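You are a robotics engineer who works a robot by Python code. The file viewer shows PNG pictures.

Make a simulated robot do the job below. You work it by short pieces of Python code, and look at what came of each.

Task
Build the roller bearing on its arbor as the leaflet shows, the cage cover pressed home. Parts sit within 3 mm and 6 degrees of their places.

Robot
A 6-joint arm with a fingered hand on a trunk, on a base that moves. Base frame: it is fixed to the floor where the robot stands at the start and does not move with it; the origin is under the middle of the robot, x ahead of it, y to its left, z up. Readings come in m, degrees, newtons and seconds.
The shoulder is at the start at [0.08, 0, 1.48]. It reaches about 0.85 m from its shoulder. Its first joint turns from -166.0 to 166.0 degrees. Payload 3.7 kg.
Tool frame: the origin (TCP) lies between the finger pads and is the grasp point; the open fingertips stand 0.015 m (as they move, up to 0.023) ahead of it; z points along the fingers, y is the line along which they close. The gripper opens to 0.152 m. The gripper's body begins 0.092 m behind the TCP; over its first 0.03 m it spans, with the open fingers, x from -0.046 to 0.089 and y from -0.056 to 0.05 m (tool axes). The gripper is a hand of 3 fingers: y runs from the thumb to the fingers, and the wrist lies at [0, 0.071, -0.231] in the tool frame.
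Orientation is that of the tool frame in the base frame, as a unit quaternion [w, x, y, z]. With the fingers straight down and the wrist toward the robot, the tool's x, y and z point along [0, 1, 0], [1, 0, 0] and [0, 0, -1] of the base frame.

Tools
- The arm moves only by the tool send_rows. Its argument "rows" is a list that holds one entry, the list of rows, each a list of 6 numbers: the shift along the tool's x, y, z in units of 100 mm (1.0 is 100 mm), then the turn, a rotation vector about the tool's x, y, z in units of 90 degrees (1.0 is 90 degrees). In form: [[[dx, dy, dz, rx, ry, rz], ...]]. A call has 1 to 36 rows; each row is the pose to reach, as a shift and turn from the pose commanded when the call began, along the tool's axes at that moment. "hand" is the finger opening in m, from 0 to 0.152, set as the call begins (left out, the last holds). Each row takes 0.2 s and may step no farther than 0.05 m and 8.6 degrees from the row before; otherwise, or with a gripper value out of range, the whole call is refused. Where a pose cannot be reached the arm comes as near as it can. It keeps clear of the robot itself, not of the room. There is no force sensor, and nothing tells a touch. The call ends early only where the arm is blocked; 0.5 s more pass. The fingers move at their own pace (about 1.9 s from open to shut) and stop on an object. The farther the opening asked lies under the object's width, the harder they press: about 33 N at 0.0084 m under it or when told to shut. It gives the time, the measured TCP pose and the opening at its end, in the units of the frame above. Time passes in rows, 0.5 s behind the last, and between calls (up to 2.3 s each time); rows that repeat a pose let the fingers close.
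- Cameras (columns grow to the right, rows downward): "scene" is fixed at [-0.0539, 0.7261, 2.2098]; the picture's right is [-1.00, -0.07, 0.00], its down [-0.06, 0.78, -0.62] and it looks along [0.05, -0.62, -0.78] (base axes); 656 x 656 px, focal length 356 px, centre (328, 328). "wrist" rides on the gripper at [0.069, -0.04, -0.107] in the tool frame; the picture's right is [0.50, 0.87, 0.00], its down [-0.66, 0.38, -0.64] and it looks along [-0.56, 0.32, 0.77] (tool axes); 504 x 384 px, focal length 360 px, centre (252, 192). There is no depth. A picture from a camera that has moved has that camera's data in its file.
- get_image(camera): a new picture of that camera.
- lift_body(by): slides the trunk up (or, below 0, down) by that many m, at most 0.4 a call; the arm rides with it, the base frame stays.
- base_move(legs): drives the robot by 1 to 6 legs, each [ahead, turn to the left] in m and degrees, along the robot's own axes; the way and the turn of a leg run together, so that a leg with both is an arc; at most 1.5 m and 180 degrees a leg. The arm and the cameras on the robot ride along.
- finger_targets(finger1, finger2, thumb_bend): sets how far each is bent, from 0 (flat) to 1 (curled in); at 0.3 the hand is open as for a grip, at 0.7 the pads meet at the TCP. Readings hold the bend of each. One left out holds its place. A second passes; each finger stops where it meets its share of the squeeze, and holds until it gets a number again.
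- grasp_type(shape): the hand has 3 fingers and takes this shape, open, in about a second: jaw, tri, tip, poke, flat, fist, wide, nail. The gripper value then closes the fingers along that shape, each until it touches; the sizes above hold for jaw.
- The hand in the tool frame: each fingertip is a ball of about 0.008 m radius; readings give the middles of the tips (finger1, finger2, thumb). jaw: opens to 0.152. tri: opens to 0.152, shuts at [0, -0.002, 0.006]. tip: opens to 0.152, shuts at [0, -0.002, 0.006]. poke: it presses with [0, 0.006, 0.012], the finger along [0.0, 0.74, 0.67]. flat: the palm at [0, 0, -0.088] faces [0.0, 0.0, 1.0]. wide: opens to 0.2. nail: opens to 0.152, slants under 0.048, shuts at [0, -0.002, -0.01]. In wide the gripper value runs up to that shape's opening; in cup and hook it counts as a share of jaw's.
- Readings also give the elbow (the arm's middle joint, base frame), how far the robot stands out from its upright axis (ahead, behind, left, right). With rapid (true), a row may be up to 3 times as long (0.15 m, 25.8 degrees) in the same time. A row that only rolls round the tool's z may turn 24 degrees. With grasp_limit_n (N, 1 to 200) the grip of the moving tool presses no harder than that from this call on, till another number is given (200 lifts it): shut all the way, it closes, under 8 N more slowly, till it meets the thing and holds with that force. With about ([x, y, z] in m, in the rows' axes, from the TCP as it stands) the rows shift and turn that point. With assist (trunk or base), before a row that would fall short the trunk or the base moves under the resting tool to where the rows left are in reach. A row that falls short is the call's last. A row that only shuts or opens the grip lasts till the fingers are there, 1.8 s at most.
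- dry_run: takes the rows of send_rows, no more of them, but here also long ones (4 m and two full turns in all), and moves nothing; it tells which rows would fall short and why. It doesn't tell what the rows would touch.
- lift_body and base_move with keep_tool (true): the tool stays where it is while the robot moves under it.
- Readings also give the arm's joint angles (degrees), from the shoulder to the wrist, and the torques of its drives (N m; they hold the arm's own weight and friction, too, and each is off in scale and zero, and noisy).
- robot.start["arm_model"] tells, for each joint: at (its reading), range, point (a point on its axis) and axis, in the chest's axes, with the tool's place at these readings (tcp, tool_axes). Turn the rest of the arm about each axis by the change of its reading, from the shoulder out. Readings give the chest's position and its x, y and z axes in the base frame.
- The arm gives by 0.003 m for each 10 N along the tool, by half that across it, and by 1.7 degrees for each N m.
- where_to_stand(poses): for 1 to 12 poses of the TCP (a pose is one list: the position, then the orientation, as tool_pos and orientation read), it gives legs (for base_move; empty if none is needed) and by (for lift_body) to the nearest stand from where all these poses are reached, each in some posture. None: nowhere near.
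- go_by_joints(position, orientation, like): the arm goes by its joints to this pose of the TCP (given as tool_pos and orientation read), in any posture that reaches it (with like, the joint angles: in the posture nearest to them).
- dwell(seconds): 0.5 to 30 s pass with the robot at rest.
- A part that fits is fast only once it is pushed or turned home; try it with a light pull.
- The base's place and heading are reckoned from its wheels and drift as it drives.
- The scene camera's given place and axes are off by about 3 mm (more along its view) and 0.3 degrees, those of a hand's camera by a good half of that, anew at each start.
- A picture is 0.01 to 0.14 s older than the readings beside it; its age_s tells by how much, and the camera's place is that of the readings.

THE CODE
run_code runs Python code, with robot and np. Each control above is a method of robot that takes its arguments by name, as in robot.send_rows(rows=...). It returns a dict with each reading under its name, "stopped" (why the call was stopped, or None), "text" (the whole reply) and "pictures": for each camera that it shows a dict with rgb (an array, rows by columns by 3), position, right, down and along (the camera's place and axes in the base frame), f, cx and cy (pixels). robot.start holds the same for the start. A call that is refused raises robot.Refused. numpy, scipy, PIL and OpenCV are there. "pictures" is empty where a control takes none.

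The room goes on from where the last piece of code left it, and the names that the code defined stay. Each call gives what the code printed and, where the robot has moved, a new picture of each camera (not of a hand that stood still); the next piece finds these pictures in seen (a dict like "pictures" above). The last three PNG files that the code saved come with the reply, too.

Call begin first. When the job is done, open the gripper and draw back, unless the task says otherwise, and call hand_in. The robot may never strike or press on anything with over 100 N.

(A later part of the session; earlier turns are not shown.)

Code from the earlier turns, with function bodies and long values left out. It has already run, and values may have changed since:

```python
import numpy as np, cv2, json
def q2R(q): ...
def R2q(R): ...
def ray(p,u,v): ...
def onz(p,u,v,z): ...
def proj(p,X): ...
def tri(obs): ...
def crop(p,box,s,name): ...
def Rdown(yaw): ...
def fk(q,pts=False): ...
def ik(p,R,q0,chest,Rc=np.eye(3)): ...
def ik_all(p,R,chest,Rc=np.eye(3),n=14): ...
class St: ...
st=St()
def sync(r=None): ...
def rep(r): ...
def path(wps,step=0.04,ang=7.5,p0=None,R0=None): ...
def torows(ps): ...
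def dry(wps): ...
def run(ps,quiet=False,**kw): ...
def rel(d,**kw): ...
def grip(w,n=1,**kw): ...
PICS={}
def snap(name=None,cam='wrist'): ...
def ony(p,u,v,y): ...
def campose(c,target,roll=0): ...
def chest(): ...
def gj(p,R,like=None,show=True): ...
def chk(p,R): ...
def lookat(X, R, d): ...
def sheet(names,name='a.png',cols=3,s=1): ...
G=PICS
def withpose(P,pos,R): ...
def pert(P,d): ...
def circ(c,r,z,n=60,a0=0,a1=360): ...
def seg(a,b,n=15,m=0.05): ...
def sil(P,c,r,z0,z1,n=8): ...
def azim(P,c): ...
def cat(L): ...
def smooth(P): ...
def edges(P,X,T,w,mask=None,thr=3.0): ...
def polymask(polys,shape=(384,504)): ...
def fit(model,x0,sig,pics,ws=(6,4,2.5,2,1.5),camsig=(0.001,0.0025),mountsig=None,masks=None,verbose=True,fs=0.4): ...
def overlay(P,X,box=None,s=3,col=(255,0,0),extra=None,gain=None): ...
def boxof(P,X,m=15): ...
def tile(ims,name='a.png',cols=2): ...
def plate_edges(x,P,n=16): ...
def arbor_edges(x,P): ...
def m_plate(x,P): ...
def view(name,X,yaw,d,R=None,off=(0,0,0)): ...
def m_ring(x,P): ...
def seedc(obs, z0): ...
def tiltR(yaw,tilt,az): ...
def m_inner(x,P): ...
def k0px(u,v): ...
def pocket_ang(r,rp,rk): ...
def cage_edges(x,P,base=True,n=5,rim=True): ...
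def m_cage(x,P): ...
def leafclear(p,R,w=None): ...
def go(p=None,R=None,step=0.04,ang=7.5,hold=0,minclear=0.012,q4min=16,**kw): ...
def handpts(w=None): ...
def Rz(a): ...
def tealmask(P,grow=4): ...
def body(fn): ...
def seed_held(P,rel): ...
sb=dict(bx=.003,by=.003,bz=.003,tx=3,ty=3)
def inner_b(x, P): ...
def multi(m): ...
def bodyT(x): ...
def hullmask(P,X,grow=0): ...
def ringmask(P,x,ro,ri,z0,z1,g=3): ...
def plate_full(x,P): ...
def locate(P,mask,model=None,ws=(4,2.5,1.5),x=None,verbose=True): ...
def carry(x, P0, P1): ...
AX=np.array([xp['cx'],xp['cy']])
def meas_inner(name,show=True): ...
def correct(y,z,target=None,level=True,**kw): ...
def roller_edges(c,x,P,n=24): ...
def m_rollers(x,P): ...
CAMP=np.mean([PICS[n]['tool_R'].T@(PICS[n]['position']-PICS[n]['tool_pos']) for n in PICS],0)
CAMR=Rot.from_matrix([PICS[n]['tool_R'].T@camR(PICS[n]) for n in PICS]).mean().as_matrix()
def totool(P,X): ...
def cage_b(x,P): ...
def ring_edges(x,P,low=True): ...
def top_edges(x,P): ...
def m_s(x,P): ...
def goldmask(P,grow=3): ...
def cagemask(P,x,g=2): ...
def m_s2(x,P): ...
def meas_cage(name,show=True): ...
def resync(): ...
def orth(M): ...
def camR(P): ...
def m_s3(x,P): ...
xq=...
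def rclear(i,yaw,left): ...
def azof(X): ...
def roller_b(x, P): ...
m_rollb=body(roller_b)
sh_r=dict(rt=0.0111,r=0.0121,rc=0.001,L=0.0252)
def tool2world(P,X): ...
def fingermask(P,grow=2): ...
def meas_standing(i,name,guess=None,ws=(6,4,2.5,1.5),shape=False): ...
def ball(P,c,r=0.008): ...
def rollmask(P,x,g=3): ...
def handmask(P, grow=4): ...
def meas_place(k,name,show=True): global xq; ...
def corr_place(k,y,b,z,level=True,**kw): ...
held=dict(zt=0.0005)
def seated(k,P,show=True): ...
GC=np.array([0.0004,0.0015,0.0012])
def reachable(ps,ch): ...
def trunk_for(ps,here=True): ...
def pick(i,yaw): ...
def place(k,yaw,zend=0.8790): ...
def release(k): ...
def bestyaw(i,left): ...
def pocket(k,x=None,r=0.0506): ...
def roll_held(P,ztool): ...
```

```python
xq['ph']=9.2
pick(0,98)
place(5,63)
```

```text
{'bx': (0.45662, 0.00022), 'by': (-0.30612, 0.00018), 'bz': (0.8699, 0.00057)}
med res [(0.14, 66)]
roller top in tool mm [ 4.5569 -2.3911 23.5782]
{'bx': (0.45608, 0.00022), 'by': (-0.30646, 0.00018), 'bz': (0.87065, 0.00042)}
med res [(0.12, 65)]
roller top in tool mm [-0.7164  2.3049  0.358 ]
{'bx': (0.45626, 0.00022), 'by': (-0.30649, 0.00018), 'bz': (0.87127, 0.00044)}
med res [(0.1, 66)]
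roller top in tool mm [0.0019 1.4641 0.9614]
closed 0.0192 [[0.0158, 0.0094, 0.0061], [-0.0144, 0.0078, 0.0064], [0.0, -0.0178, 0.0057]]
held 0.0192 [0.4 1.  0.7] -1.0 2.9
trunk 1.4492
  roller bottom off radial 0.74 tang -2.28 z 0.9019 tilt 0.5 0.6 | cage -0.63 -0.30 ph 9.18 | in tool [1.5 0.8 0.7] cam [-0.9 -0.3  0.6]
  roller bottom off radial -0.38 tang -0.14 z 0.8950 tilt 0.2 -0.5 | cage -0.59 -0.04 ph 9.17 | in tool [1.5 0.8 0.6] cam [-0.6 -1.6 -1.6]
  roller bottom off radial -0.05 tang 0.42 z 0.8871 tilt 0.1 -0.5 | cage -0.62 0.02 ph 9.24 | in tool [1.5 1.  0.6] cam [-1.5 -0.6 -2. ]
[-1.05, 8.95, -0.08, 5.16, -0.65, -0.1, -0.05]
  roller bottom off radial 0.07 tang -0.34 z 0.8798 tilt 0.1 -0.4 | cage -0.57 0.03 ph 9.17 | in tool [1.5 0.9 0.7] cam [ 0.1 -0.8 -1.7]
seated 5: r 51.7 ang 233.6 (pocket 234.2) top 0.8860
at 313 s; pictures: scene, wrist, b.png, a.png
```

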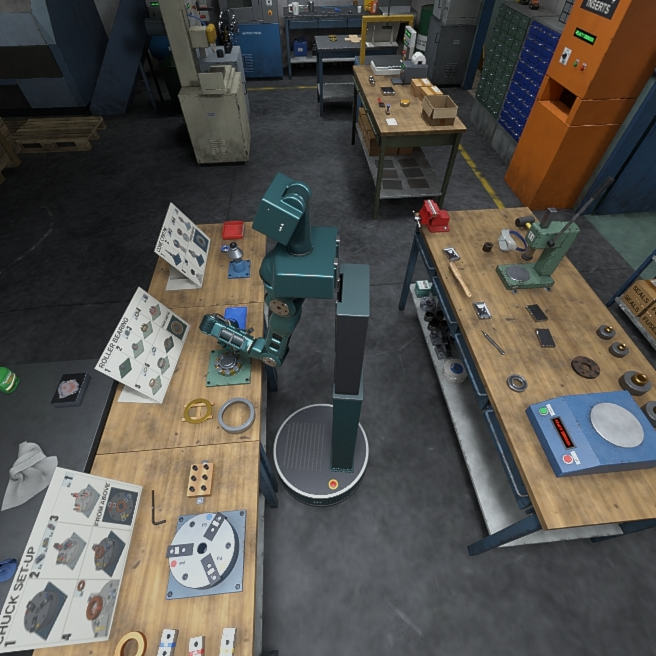

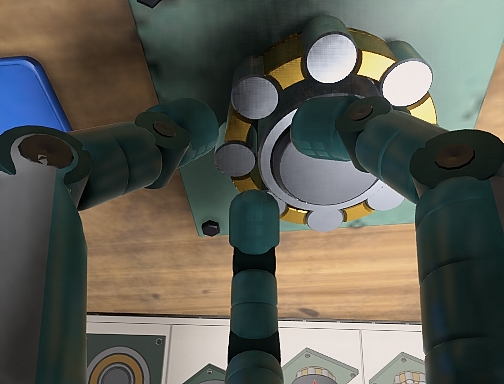

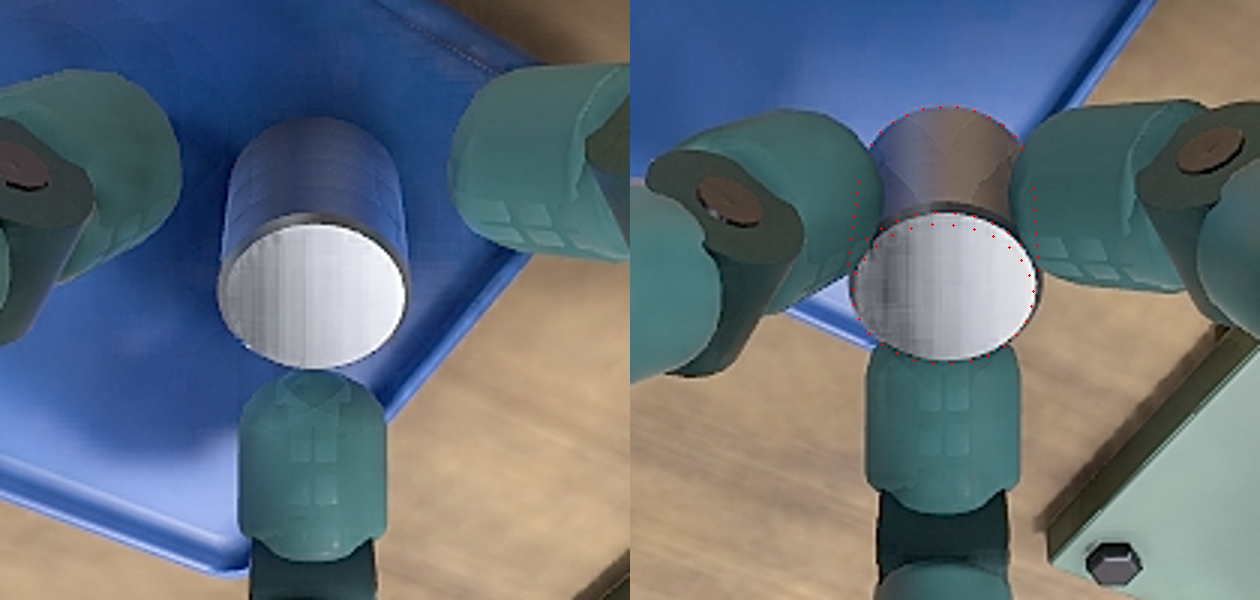

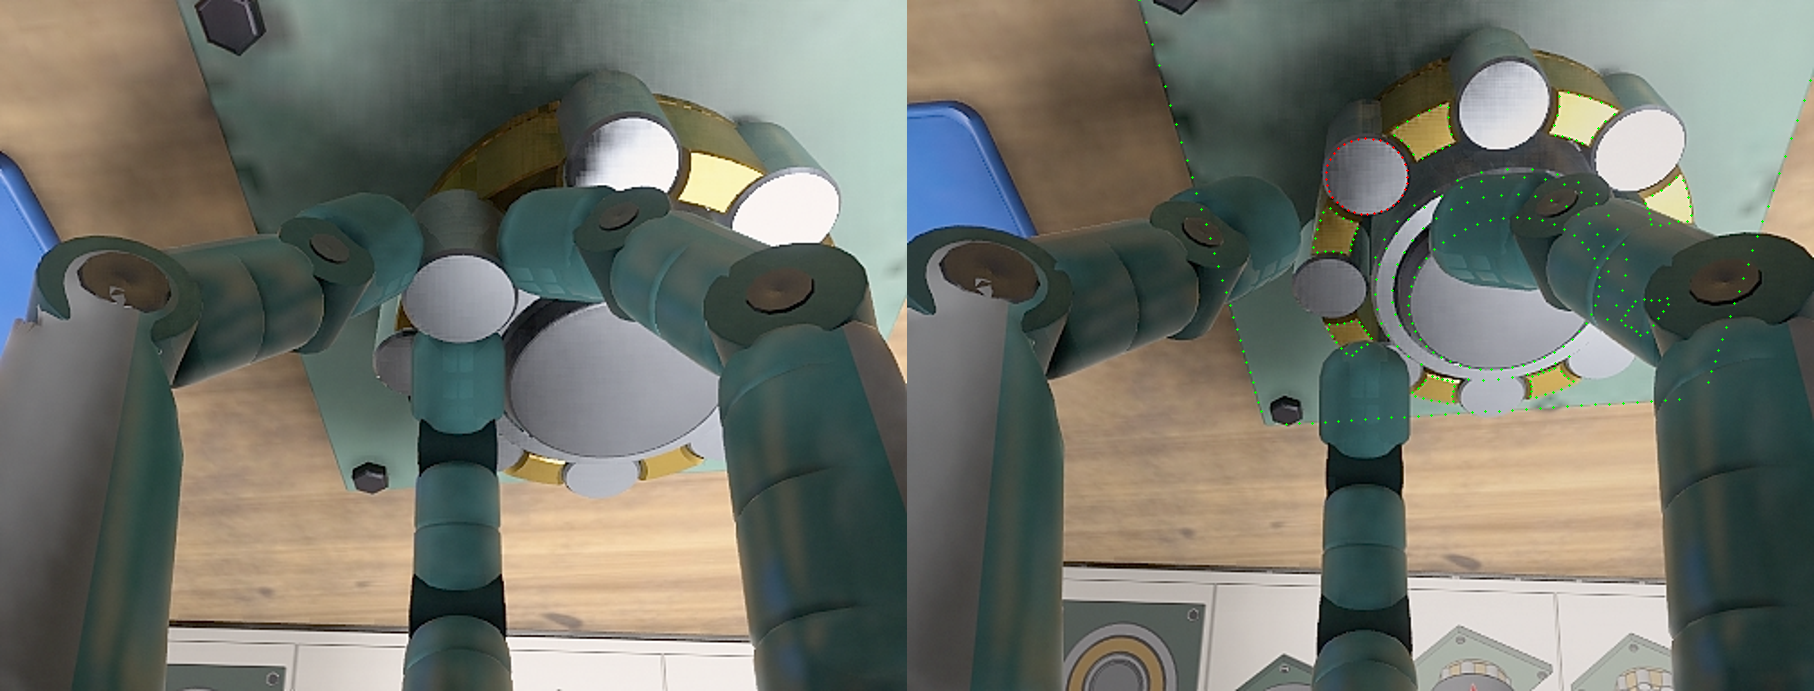

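```python
resync()
R=Rdown(80); go(lookat([*AX,0.882],R,0.215),R,hold=8,hand=0.152,quiet=True); snap('s3')
R=Rdown(110); go(lookat([*AX,0.882],R,0.205),R,hold=2,quiet=True); snap('s4')
R=Rdown(140); go(lookat([*AX,0.882],R,0.205),R,hold=2,quiet=True); snap('s5')
def rollers_edges(x,P,n=24):
    L=[]
    for k in range(8):
        a=np.radians(x[f'a{k}']); c=AX+x[f'q{k}']*np.array([np.cos(a),np.sin(a)]); L.append(circ(c,x['rrt'],x[f'h{k}'],n))
    return L
def m_s4(x,P): return cat([m_s3(x,P)]+rollers_edges(x,P))
x0=dict(xq,rrt=0.0111); sg=dict(ix=.0005,iy=.0005,kx=.001,ky=.001,ph=2,kz=.002,rrt=.0003)
for k in range(8): x0.update({f'a{k}':9.2+45*k,f'q{k}':0.051,f'h{k}':0.886}); sg.update({f'a{k}':2,f'q{k}':.002,f'h{k}':.002})
xq,Q,_=fit(m_s4,x0,sg,[G['s3'],G['s4'],G['s5']],ws=(4,2.5,1.5,1.5),camsig=(0.0015,0.0025),verbose=False)
print({k:round(xq[k],5) for k in('ix','iy','kx','ky','ph','kz','rrt')})
for k in range(8): print(k,round(xq[f'q{k}']*1e3,2),round(xq[f'a{k}']-45*k,2),round(xq[f'h{k}'],4))
tile([overlay(P,m_s4(xq,P)[0],(110,60,400,310),s=3,gain=0.7) for P in Q],'a.png')
```

```text
{'ix': np.float64(-0.00013), 'iy': np.float64(-0.00055), 'kx': np.float64(-0.00053), 'ky': np.float64(-0.00029), 'ph': np.float64(9.18053), 'kz': np.float64(0.88587), 'rrt': np.float64(0.01115)}
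0 51.19 9.08 0.8855
1 50.09 10.0 0.8856
2 50.06 9.7 0.8856
3 51.27 9.98 0.8856
4 52.19 9.3 0.8856
5 51.49 9.08 0.8856
6 51.15 8.65 0.8856
7 50.39 8.96 0.8854
at 318 s; pictures: scene, wrist, a.png
```

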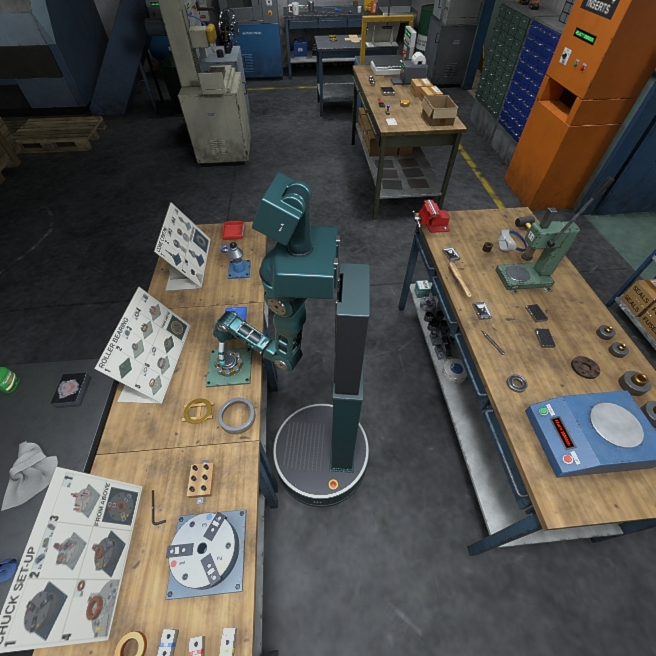

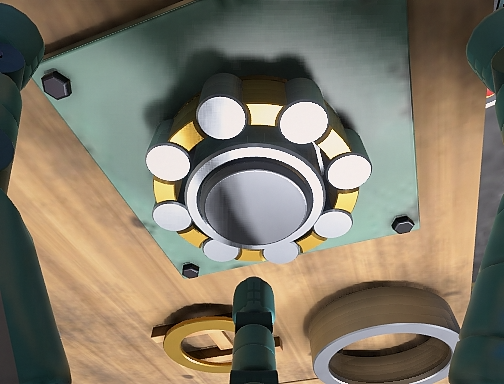

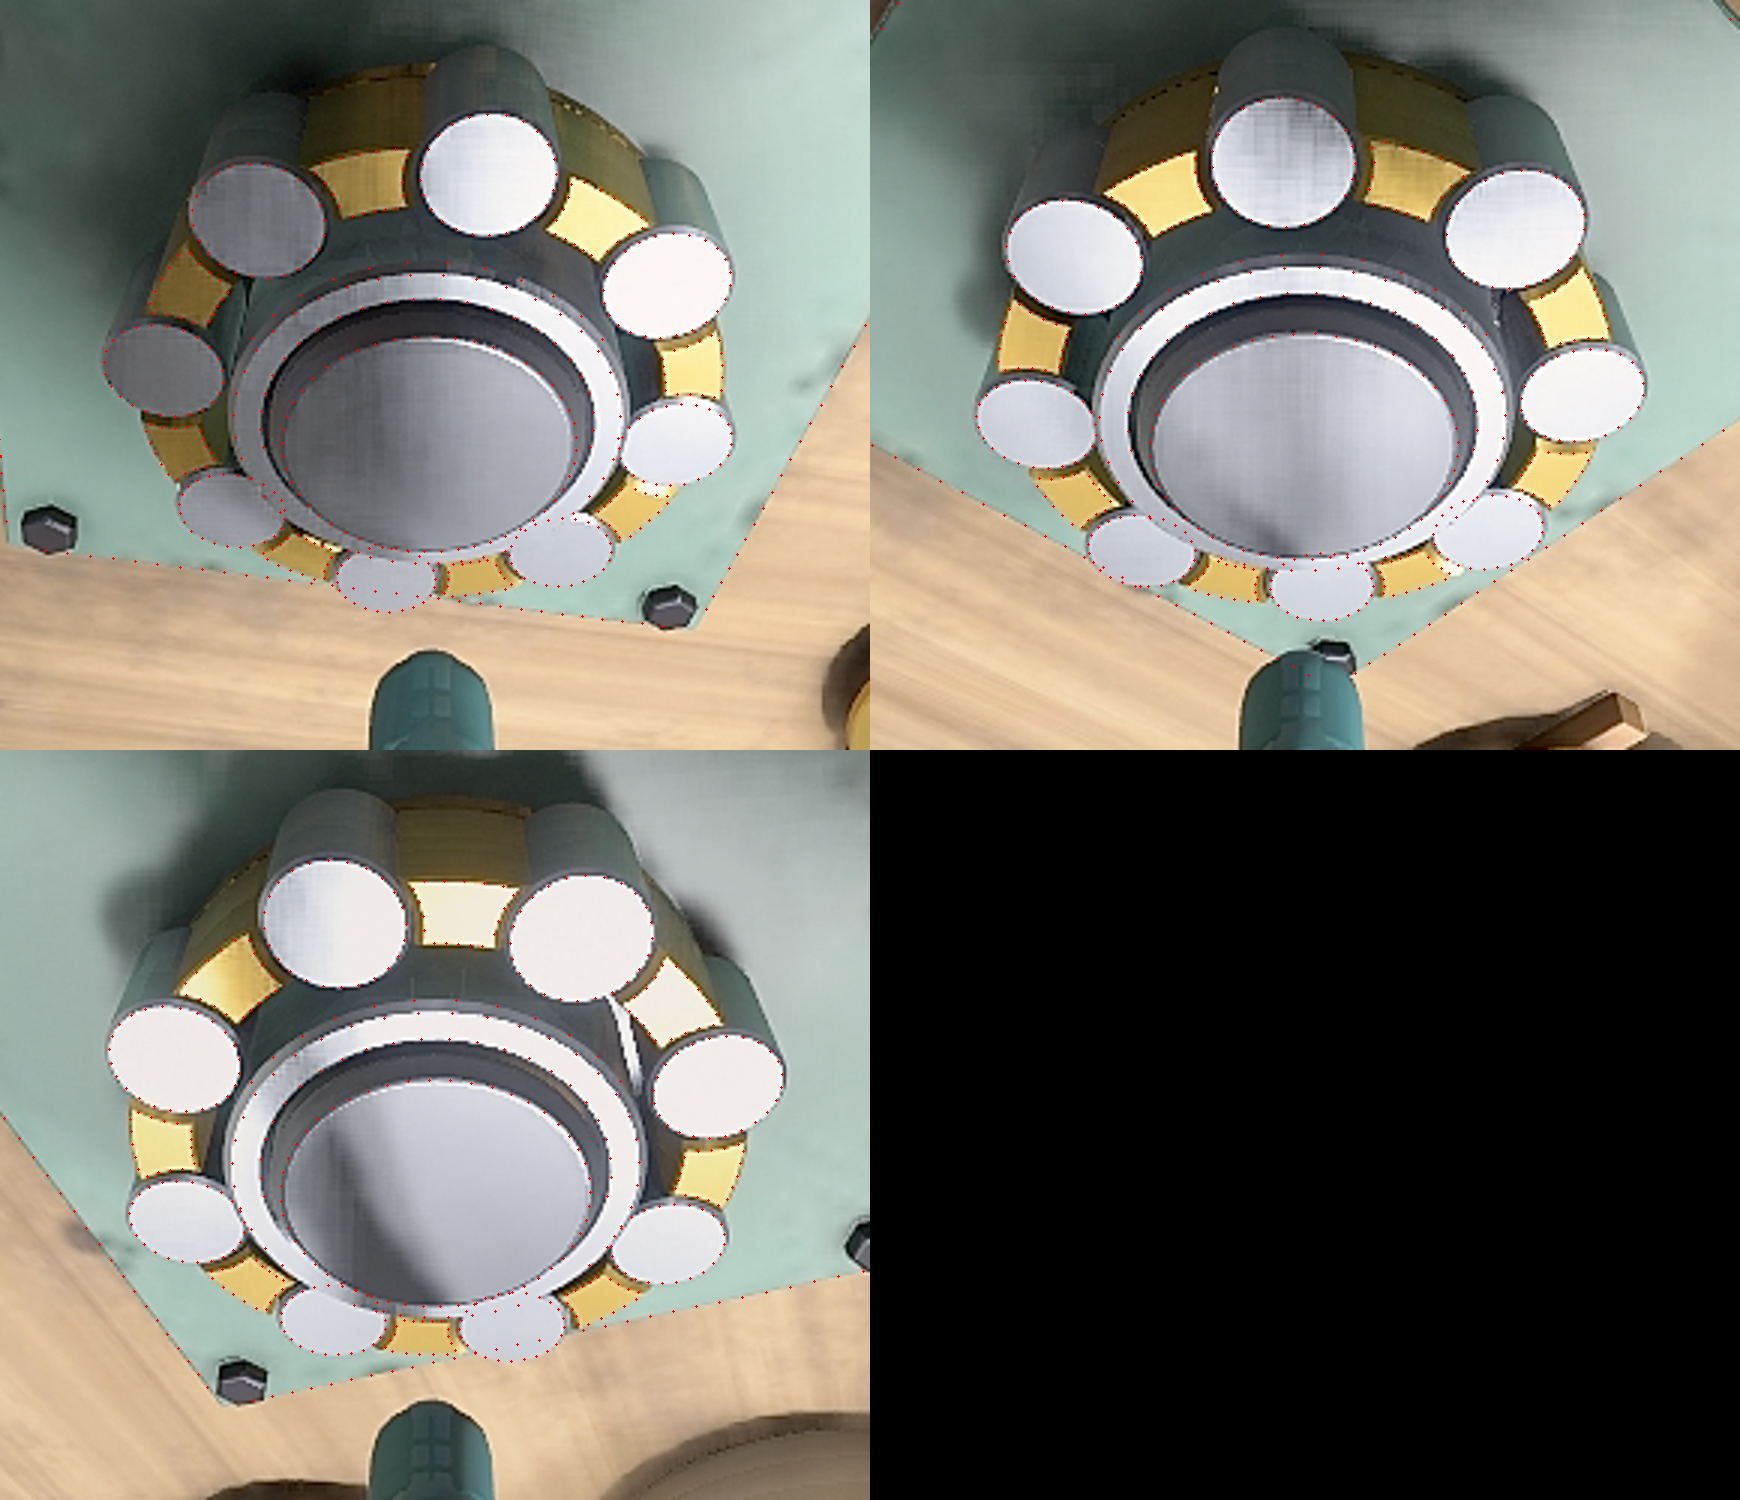

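```python
resync()
go([0.47,0.0,0.96],Rdown(135),quiet=True)
R=Rdown(134); p=lookat([0.5243,0.1113,0.858],R,0.21)
trunk_for(path([(p,R),(np.array([0.512,0.123,0.86]),R)]))
go(p,R,hold=2); P=snap('c3')
def cover_b(x,P):  # origin at top centre
    c=np.zeros(2); az=azim(P,c)
    return cat([circ(c,x['ro'],0,60),circ(c,x['ri'],0,48),circ(c,x['Ro'],-x['T'],16,az-45,az+45),circ(c,x['Ri'],-x['T2'],16,az+135,az+225)])
m_covb=body(cover_b)
sh_c=dict(ro=0.0556,ri=0.0397,Ro=0.056,Ri=0.039,T=0.0035,T2=0.0035)
xc2,Q,_=fit(m_covb,dict(sh_c,bx=0.5235,by=0.1110,bz=0.858,tx=0,ty=0),dict(bx=.003,by=.003,bz=.002,ri=.0005,T=.001,T2=.001),[P],ws=(6,4,2.5,1.5),camsig=None)
tile([overlay(P,m_covb(xc2,P)[0],(110,60,400,280),s=5,gain=0.9)])
```

```text
t 320.5 pos [0.5067 0.0582 0.9125] err mm [-2.4  0.5  0.7] rot err [-0.02 -0.26  0.05] open 0.151 q [-18.0, 9.4, 0.0, 93.3, -35.6, -83.7, -118.1]  
{'ri': (0.03988, 0.0001), 'T': (-0.00018, 0.00041), 'T2': (0.00421, 0.00025), 'bx': (0.52393, 0.0001), 'by': (0.11162, 0.00019), 'bz': (0.85786, 0.00026)}
med res [(0.19, 139)]
at 321 s; pictures: scene, wrist, a.png
```

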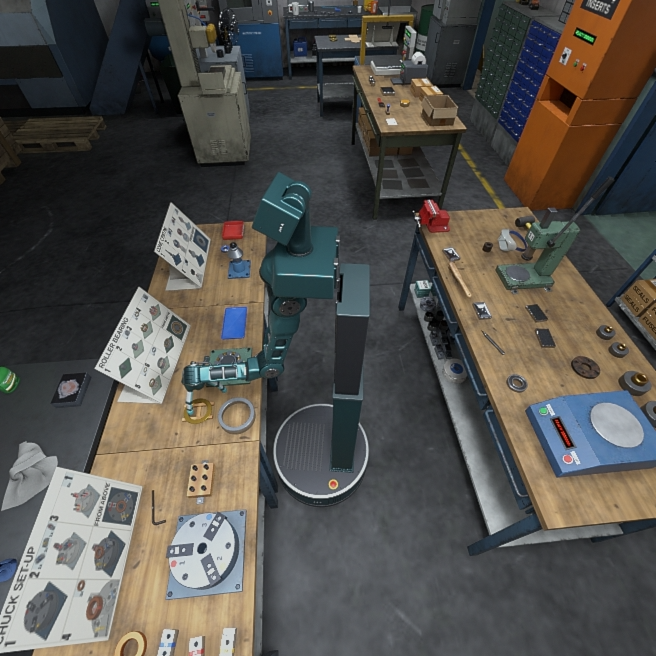

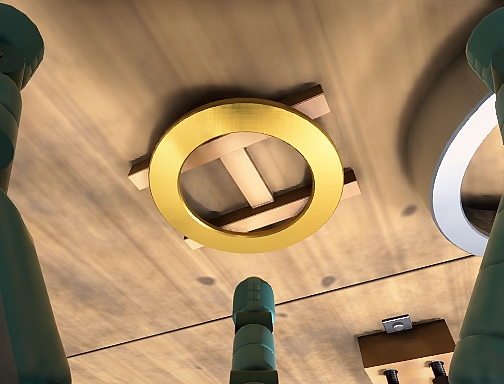

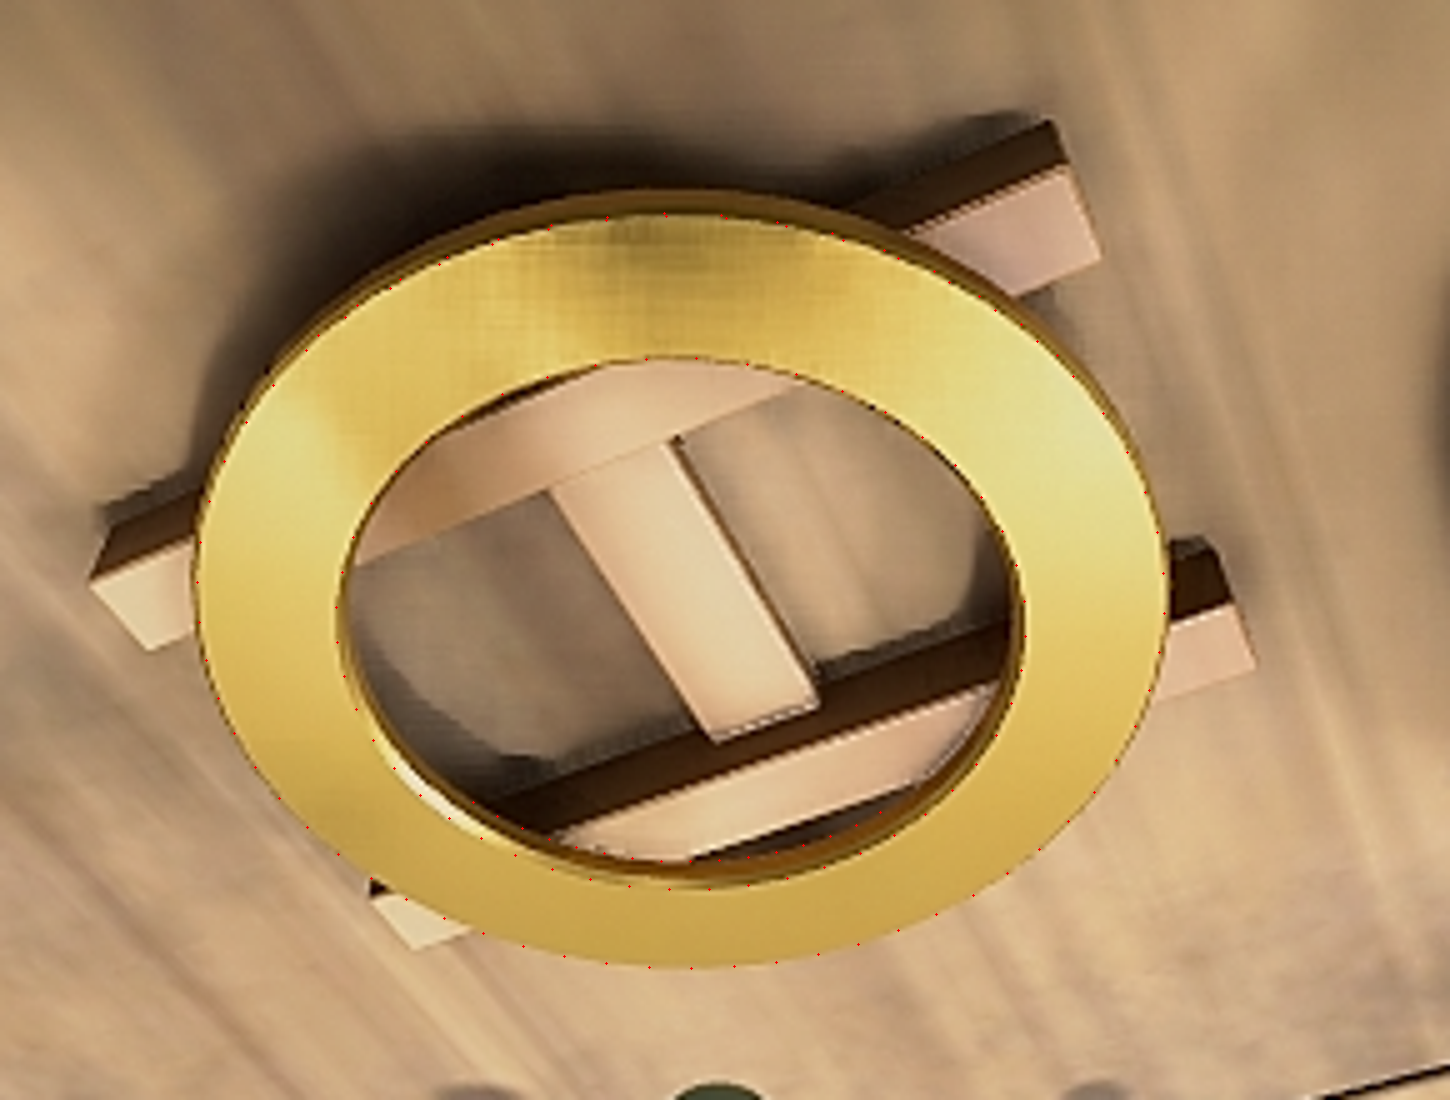

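```python
c0=np.array([xc2['bx'],xc2['by']])
for u,v in ((1066,166),(1102,257),(91,582),(150,650),(1234,602),(1257,665),(370,901),(417,949)):
    X=onz(P,110+u/5,60+v/5,0.853)[:2]-c0; print(np.round(X*1e3,1),round(np.linalg.norm(X)*1e3,1),round(np.degrees(np.arctan2(X[1],X[0])),1))
sh_c.update(ri=0.0399,T=0.0045,T2=0.0042)
xc2,Q,_=fit(m_covb,dict(xc2,**sh_c),dict(bx=.003,by=.003,bz=.002,ri=.0005,T=.001,T2=.001),[P],ws=(2,1.5),camsig=None)
```

```text
[-52.7 -46. ] 69.9 -138.9
[-54.7 -35.3] 65.1 -147.2
[ 64.1 -25.5] 69.0 -21.7
[ 62.3 -14.3] 63.9 -13.0
[-63.4  13.3] 64.8 168.1
[-65.1  23.8] 69.4 159.9
[54.2 34. ] 64.0 32.1
[51.7 44.9] 68.5 41.0
{'ri': (0.03983, 0.0001), 'T': (0.00503, 0.00035), 'T2': (0.00426, 0.00025), 'bx': (0.52389, 9e-05), 'by': (0.11139, 0.00018), 'bz': (0.85809, 0.00026)}
med res [(0.14, 140)]
at 321 s; pictures: none, as the robot has not moved
```

```python
def toolray(u,v,xpl=0.011):
    d=CAMR@np.array([(u-252)/360.5,(v-192)/360.5,1]); return CAMP+d*(xpl-CAMP[0])/d[0]
print('tip 27.8',toolray(155,124),toolray(33,152))
print('tip 53.6',toolray(81,94))
print('tip 61.6',toolray(60,86))
print('tip 74',toolray(30,68))
```

```text
tip 27.8 [ 0.011  -0.0379 -0.0164] [ 0.011  -0.0577 -0.0455]
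tip 53.6 [ 0.011  -0.0577 -0.0184]
tip 61.6 [ 0.011  -0.0627 -0.0191]
tip 74 [ 0.011  -0.0707 -0.0174]
at 321 s; pictures: none, as the robot has not moved
```

```python
sh_c.update(ri=0.0398,T=0.0048,T2=0.0042)
rel([0,0,0.001],grasp_limit_n=15,quiet=True)
r=robot.finger_targets(finger1=0.40,finger2=0.40,thumb_bend=0.27); st.last=r
r=robot.dwell(seconds=1.0); st.last=r; print(r['fingertips'])
def meas_cov(name,guess,tilt=False,ws=(6,4,2.5,1.5)):
    P=snap(name); x,_,_=fit(m_covb,guess,sb if tilt else dict(bx=.003,by=.003,bz=.002),[P],ws=ws,camsig=None,masks=[fingermask(P,3)])
    t=totool(P,bodyT(x)[1]); print('cover top in tool',np.round(t*1e3,1)); return x,t,P
Rc_=Rdown(134.6); GCC=np.array([0.0004,-0.0160,0.0025])
resync(); go(np.r_[c0,0.858]-Rc_@GCC+[0,0,0.028],Rc_,step=0.02,hold=1)
x,t,P=meas_cov('c4',dict(xc2,**sh_c))
go(st.p+st.R@(t-GCC)+[0,0,0.016],step=0.01,quiet=True); rel([0,0,-0.016],step=0.005,hold=1)
x,t,P=meas_cov('c5',x)
tile([overlay(P,m_covb(x,P)[0],s=2.5,extra=[(ball(P,c),(255,255,0)) for c in tool2world(P,np.array(st.last['fingertips'])+[0.0005,0.0013,0])])])
```

```text
[[0.0562, 0.0331, 0.0059], [-0.0577, 0.0332, 0.0066], [0.0, -0.0898, 0.0036]]
t 324.5 pos [0.5152 0.1224 0.8875] err mm [ 2.2 -0.9 -1. ] rot err [-0.13 -0.3   0.07] open 0.1198 q [-26.7, 14.9, 0.0, 80.3, -38.3, -82.5, -107.1]  
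{'bx': (0.52529, 7e-05), 'by': (0.11021, 8e-05), 'bz': (0.85801, 0.00014)}
med res [(0.25, 111)]
cover top in tool [  1.6 -15.   29.1]
t 326.4 pos [0.5138 0.1219 0.861 ] err mm [ 2.4 -1.3 -0.9] rot err [ 0.04 -0.11  0.07] open 0.1198 q [-26.6, 15.1, 0.0, 74.3, -38.8, -77.9, -103.5]  
{'bx': (0.52261, 7e-05), 'by': (0.11051, 7e-05), 'bz': (0.85818, 0.0001)}
med res [(0.23, 113)]
cover top in tool [ -0.3 -15.7   2.3]
at 326 s; pictures: scene, wrist, a.png
```

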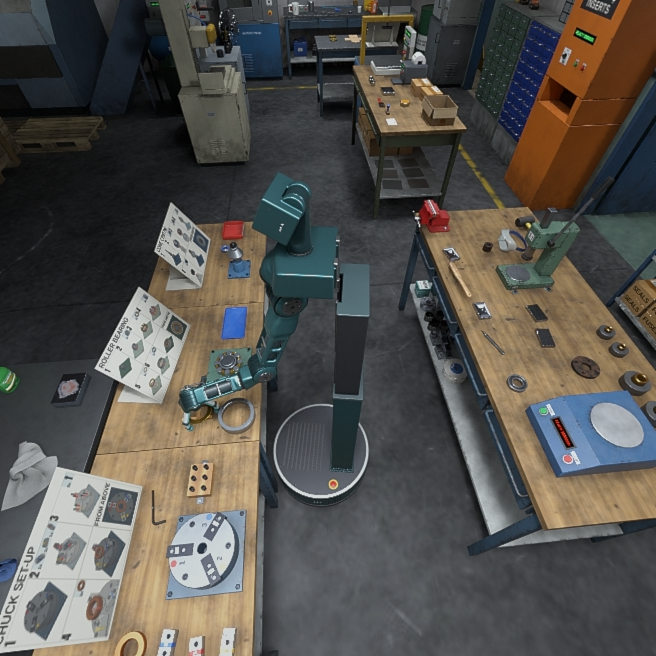

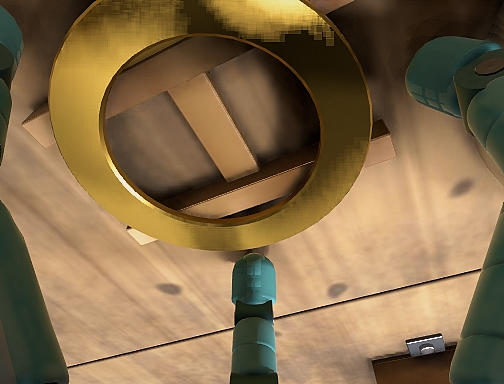

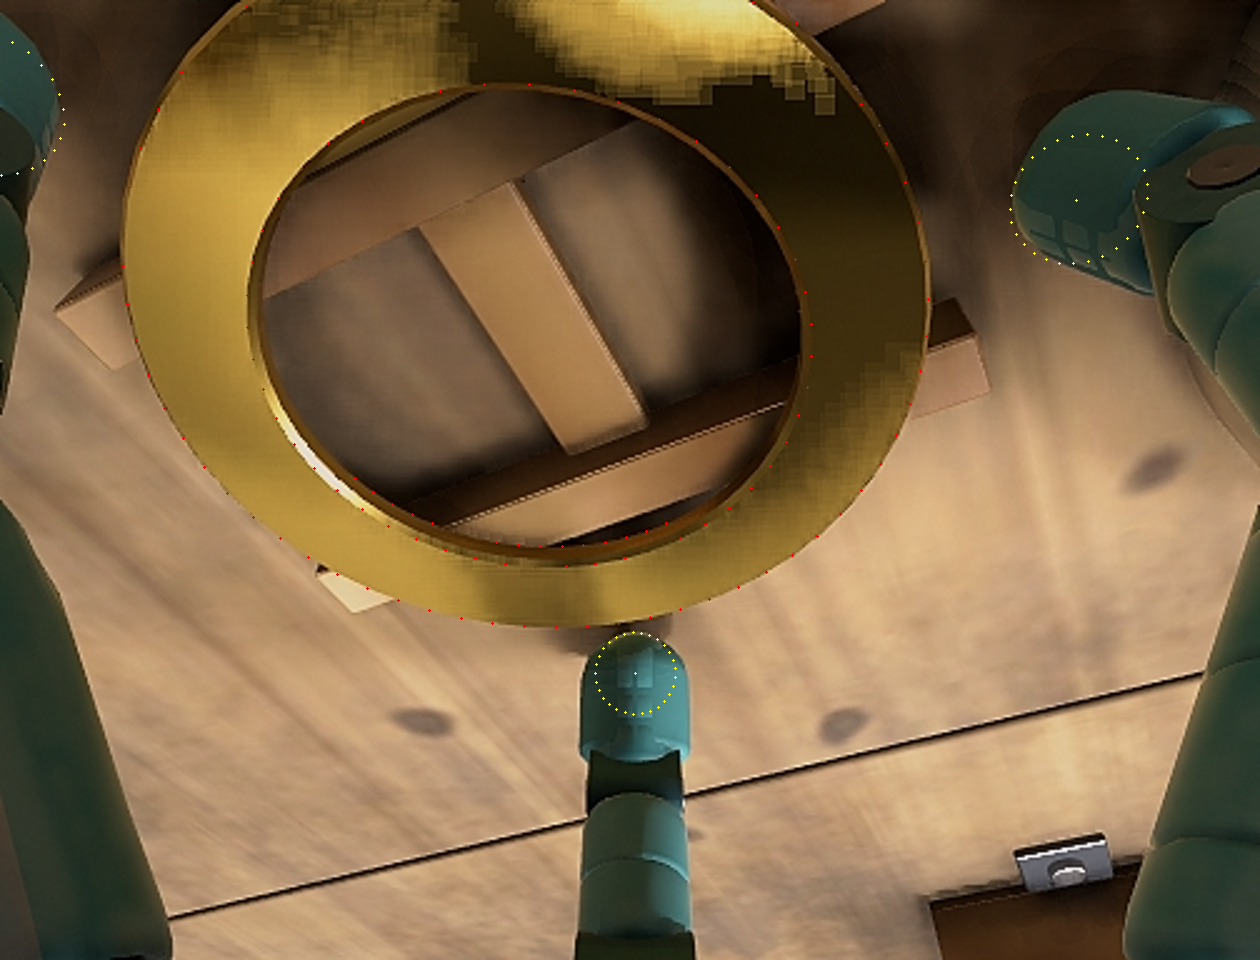

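```python
r=robot.finger_targets(finger1=0.50,finger2=0.50,thumb_bend=0.365); st.last=r; print(r['fingertips'],r['bend'])
r=robot.dwell(seconds=1.0); st.last=r; print(r['fingertips'],r['bend'],r['joint torques'])
x,t,P=meas_cov('c6',x,True)
r=rel([0,0,0.008],step=0.003,hold=3); print(r['fingertips'],r['joint torques'])
P1=snap(); x,t,P=meas_cov('c7',carry(x,P,P1),True)
tile([overlay(PICS['c6'],None,s=1.8),overlay(P,m_covb(x,P)[0],s=1.8)])
```

```text
[[0.0434, 0.025, 0.0053], [-0.0441, 0.025, 0.0073], [-0.0003, -0.0797, 0.005]] [0.48, 0.48, 0.37]
[[0.0434, 0.025, 0.0053], [-0.0441, 0.025, 0.0073], [-0.0003, -0.0797, 0.005]] [0.48, 0.48, 0.37] [-1.01, 10.18, -0.47, 5.43, -0.4, 0.03, -0.13]
{'bx': (0.52448, 0.00013), 'by': (0.11017, 0.00011), 'bz': (0.85725, 0.00024), 'tx': (-0.47153, 0.28247), 'ty': (-3.47883, 0.29829)}
med res [(0.45, 76)]
cover top in tool [  1.7 -15.4   4.1]
t 329.9 pos [0.5136 0.1217 0.8682] err mm [ 2.2 -1.5 -1.7] rot err [-0.06 -0.15  0.07] open 0.0988 q [-26.6, 14.7, 0.0, 76.7, -38.5, -79.5, -104.8]  
[[0.0434, 0.0245, 0.0062], [-0.044, 0.026, 0.0074], [-0.0003, -0.0797, 0.005]] [-0.66, 12.27, 0.18, 5.85, -0.71, 0.08, -0.14]
{'bx': (0.52408, 8e-05), 'by': (0.10893, 8e-05), 'bz': (0.86458, 0.00016), 'tx': (0.4272, 0.21345), 'ty': (0.68939, 0.18732)}
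med res [(0.22, 109)]
cover top in tool [  0.9 -18.    3.3]
at 330 s; pictures: scene, wrist, a.png
```

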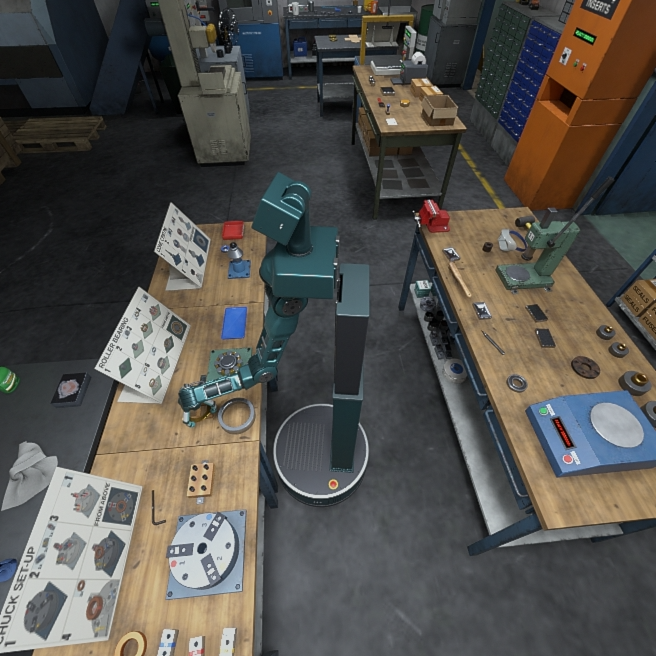

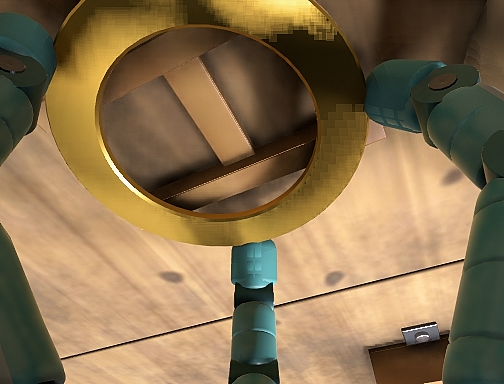

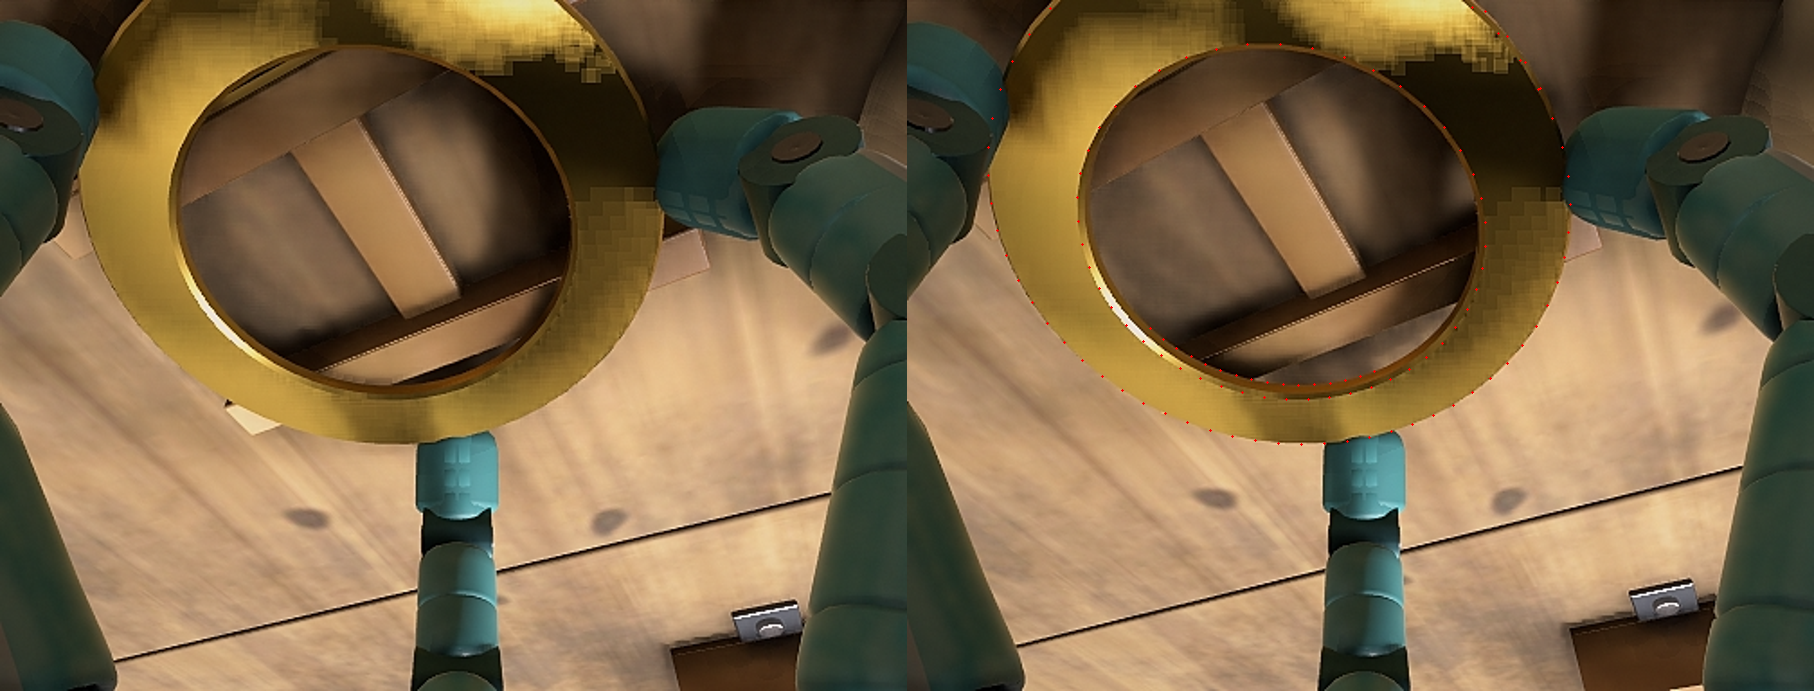

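```python
rel([0,0,0.065],step=0.012,quiet=True); P=snap('c8'); FM=fingermask(P,4)|tealmask(P)
x,_,_=fit(m_covb,carry(x,PICS['c7'],P),sb,[P],ws=(4,2.5,1.5),camsig=None,masks=[FM]); held=dict(x=x,P=P); tc=totool(P,bodyT(x)[1]); print(tc)
CX=AX+np.array([(xq['ix']+xq['kx'])/2,(xq['iy']+xq['ky'])/2])
def meas_cover(name,show=True):
    P=snap(name); x=carry(held['x'],held['P'],P)
    x,_,_=fit(m_covb,x,sb,[P],ws=(4,2.5,1.5),camsig=None,masks=[FM],verbose=False); held.update(x=x,P=P)
    Q=locate(P,FM|ringmask(P,x,(0.056,0.056),0.039,-0.005,0,3),m_s4,x=xq); y=carry(x,P,Q)
    print('cover off mm',(np.array([y['bx'],y['by']])-CX)*1e3,'top z',round(y['bz'],4),'tilt',round(y['tx'],2),round(y['ty'],2),'in tool',np.round(totool(P,bodyT(x)[1])*1e3,1))
    if show: tile([overlay(Q,m_s4(xq,Q)[0],s=2.5,gain=0.7,extra=[(m_covb(y,Q)[0],(0,255,0))])])
    return y
R=Rdown(121.7); resync()
go(np.r_[CX,0.935]-R@np.r_[tc[:2],0],R,step=0.02,ang=4,quiet=True)
rel([0,0,-0.015],step=0.008,hold=1)
y=meas_cover('c9')
```

```text
{'bx': (0.52447, 8e-05), 'by': (0.10781, 8e-05), 'bz': (0.92999, 0.00015), 'tx': (0.23351, 0.19197), 'ty': (0.52416, 0.18722)}
med res [(0.15, 106)]
[ 0.001  -0.018   0.0031]
t 335.1 pos [ 0.4432 -0.0975  0.9212] err mm [ 2.9 -0.1  1.2] rot err [-0.28  0.16  0.21] open 0.0987 q [7.2, -1.3, 0.0, 108.4, -30.7, -80.7, -131.3]  
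cam shift mm [ 0.952   0.1793 -0.774 ] rot [ 0.0464 -0.0685  0.0058]
cover off mm [2.6434 0.6332] top z 0.9162 tilt -0.46 1.35 in tool [  0.5 -17.7   3.3]
at 335 s; pictures: scene, wrist, a.png
```

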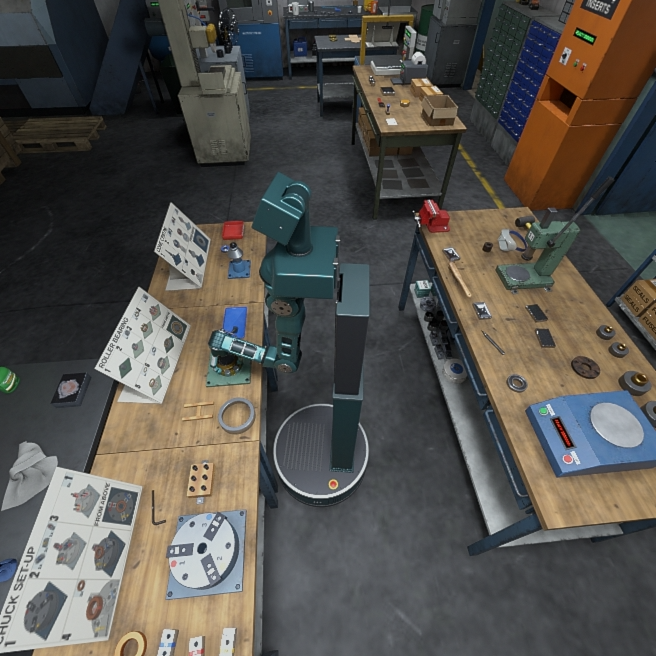

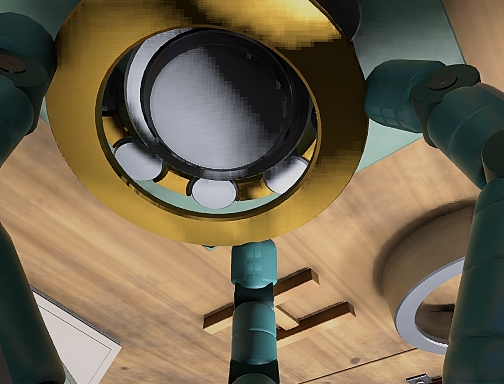

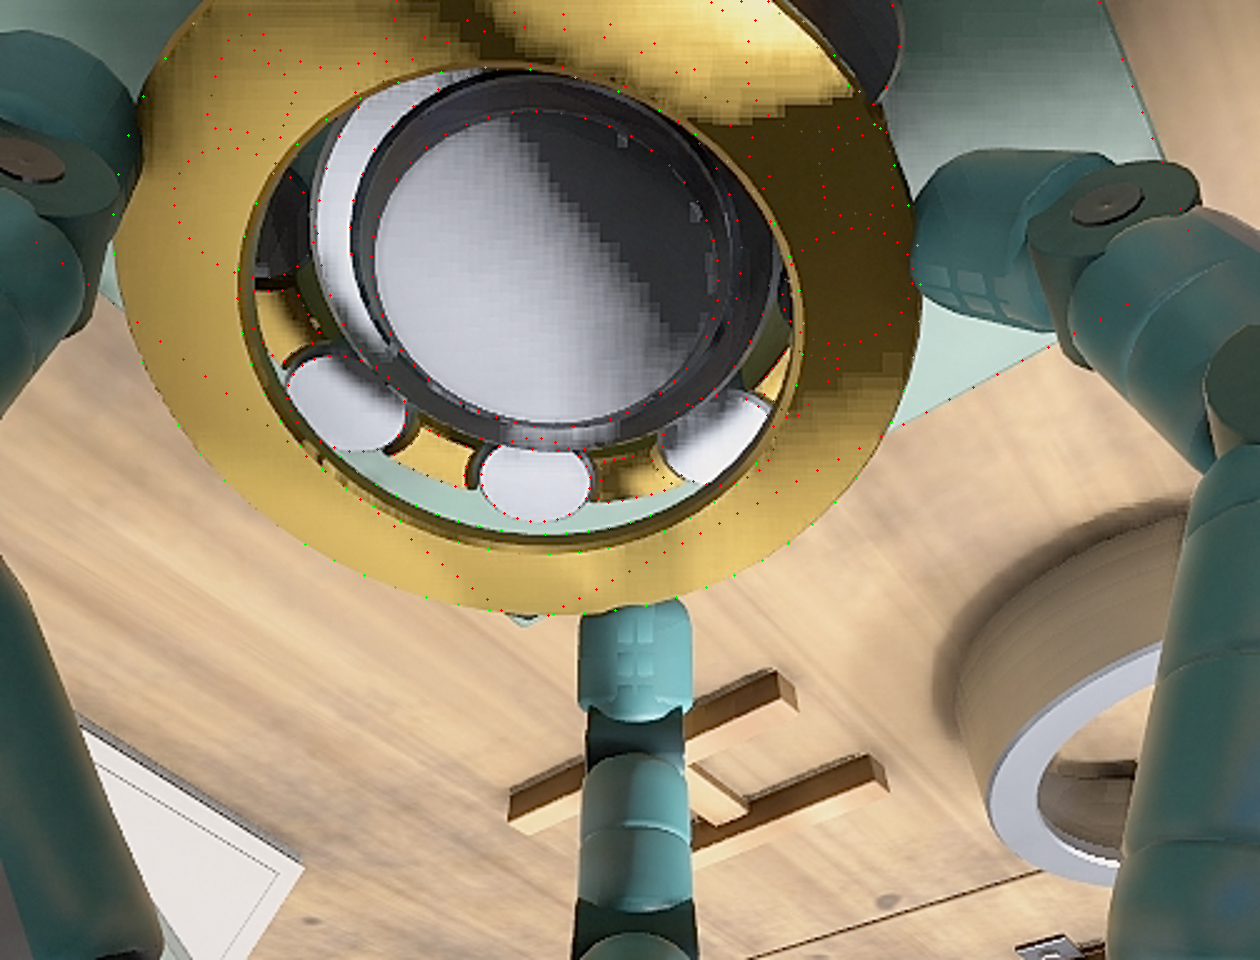

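```python
correct(y,0.905,target=CX,level=False,step=0.004,hold=1); y=meas_cover('c10',False)
correct(y,0.8995,target=CX,level=False,step=0.003,hold=1); y=meas_cover('c11',False)
if np.linalg.norm(np.array([y['bx'],y['by']])-CX)>0.0009:
    correct(y,0.899,target=CX,level=False,step=0.003,hold=1); y=meas_cover('c11',False)
r=correct(y,0.8935,target=CX,level=False,step=0.002,hold=1); print(r['joint torques']); y=meas_cover('c12')
```

```text
t 336.1 pos [ 0.439  -0.0986  0.9093] err mm [ 1.3 -0.6  0.5] rot err [-0.28  0.16  0.21] open 0.0987 q [7.5, -2.0, 0.0, 106.7, -30.8, -78.5, -130.3]  
cam shift mm [-0.7632 -0.3138 -0.6736] rot [ 0.0226 -0.0316 -0.0139]
cover off mm [-0.3097 -1.0489] top z 0.9047 tilt 0.24 1.04 in tool [  0.9 -17.9   3.4]
t 336.9 pos [ 0.4393 -0.0958  0.9044] err mm [1.3 1.2 0.8] rot err [-0.28  0.16  0.21] open 0.0987 q [7.2, -2.1, 0.0, 105.8, -31.0, -77.8, -129.4]  
cam shift mm [ 0.9006  0.9286 -1.3799] rot [ 0.026  -0.1085 -0.0882]
cover off mm [-0.1743  0.9515] top z 0.9005 tilt 0.08 0.98 in tool [  0.9 -17.9   3.4]
t 337.5 pos [ 0.4402 -0.0984  0.9038] err mm [ 2.  -0.5  1.7] rot err [-0.28  0.16  0.21] open 0.0987 q [7.5, -2.0, 0.0, 105.5, -30.9, -77.4, -129.6]  
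cam shift mm [ 0.5145  0.4234 -0.7214] rot [-0.021  -0.0899 -0.0128]
cover off mm [ 0.2498 -0.9649] top z 0.899 tilt 0.17 0.95 in tool [  0.9 -17.9   3.4]
t 338.4 pos [ 0.4388 -0.0967  0.8988] err mm [0.9 0.3 2.2] rot err [-0.28  0.16  0.21] open 0.0987 q [7.3, -2.2, 0.0, 104.5, -31.1, -76.5, -128.9]  
[-0.35, 6.81, 0.24, 6.35, -0.64, 0.49, -0.12]
cam shift mm [-1.2016  0.0866 -0.2493] rot [-0.0247 -0.0318 -0.0237]
cover off mm [-0.3976  0.0084] top z 0.8937 tilt 0.09 1.02 in tool [  0.9 -17.9   3.4]
at 338 s; pictures: scene, wrist, a.png
```

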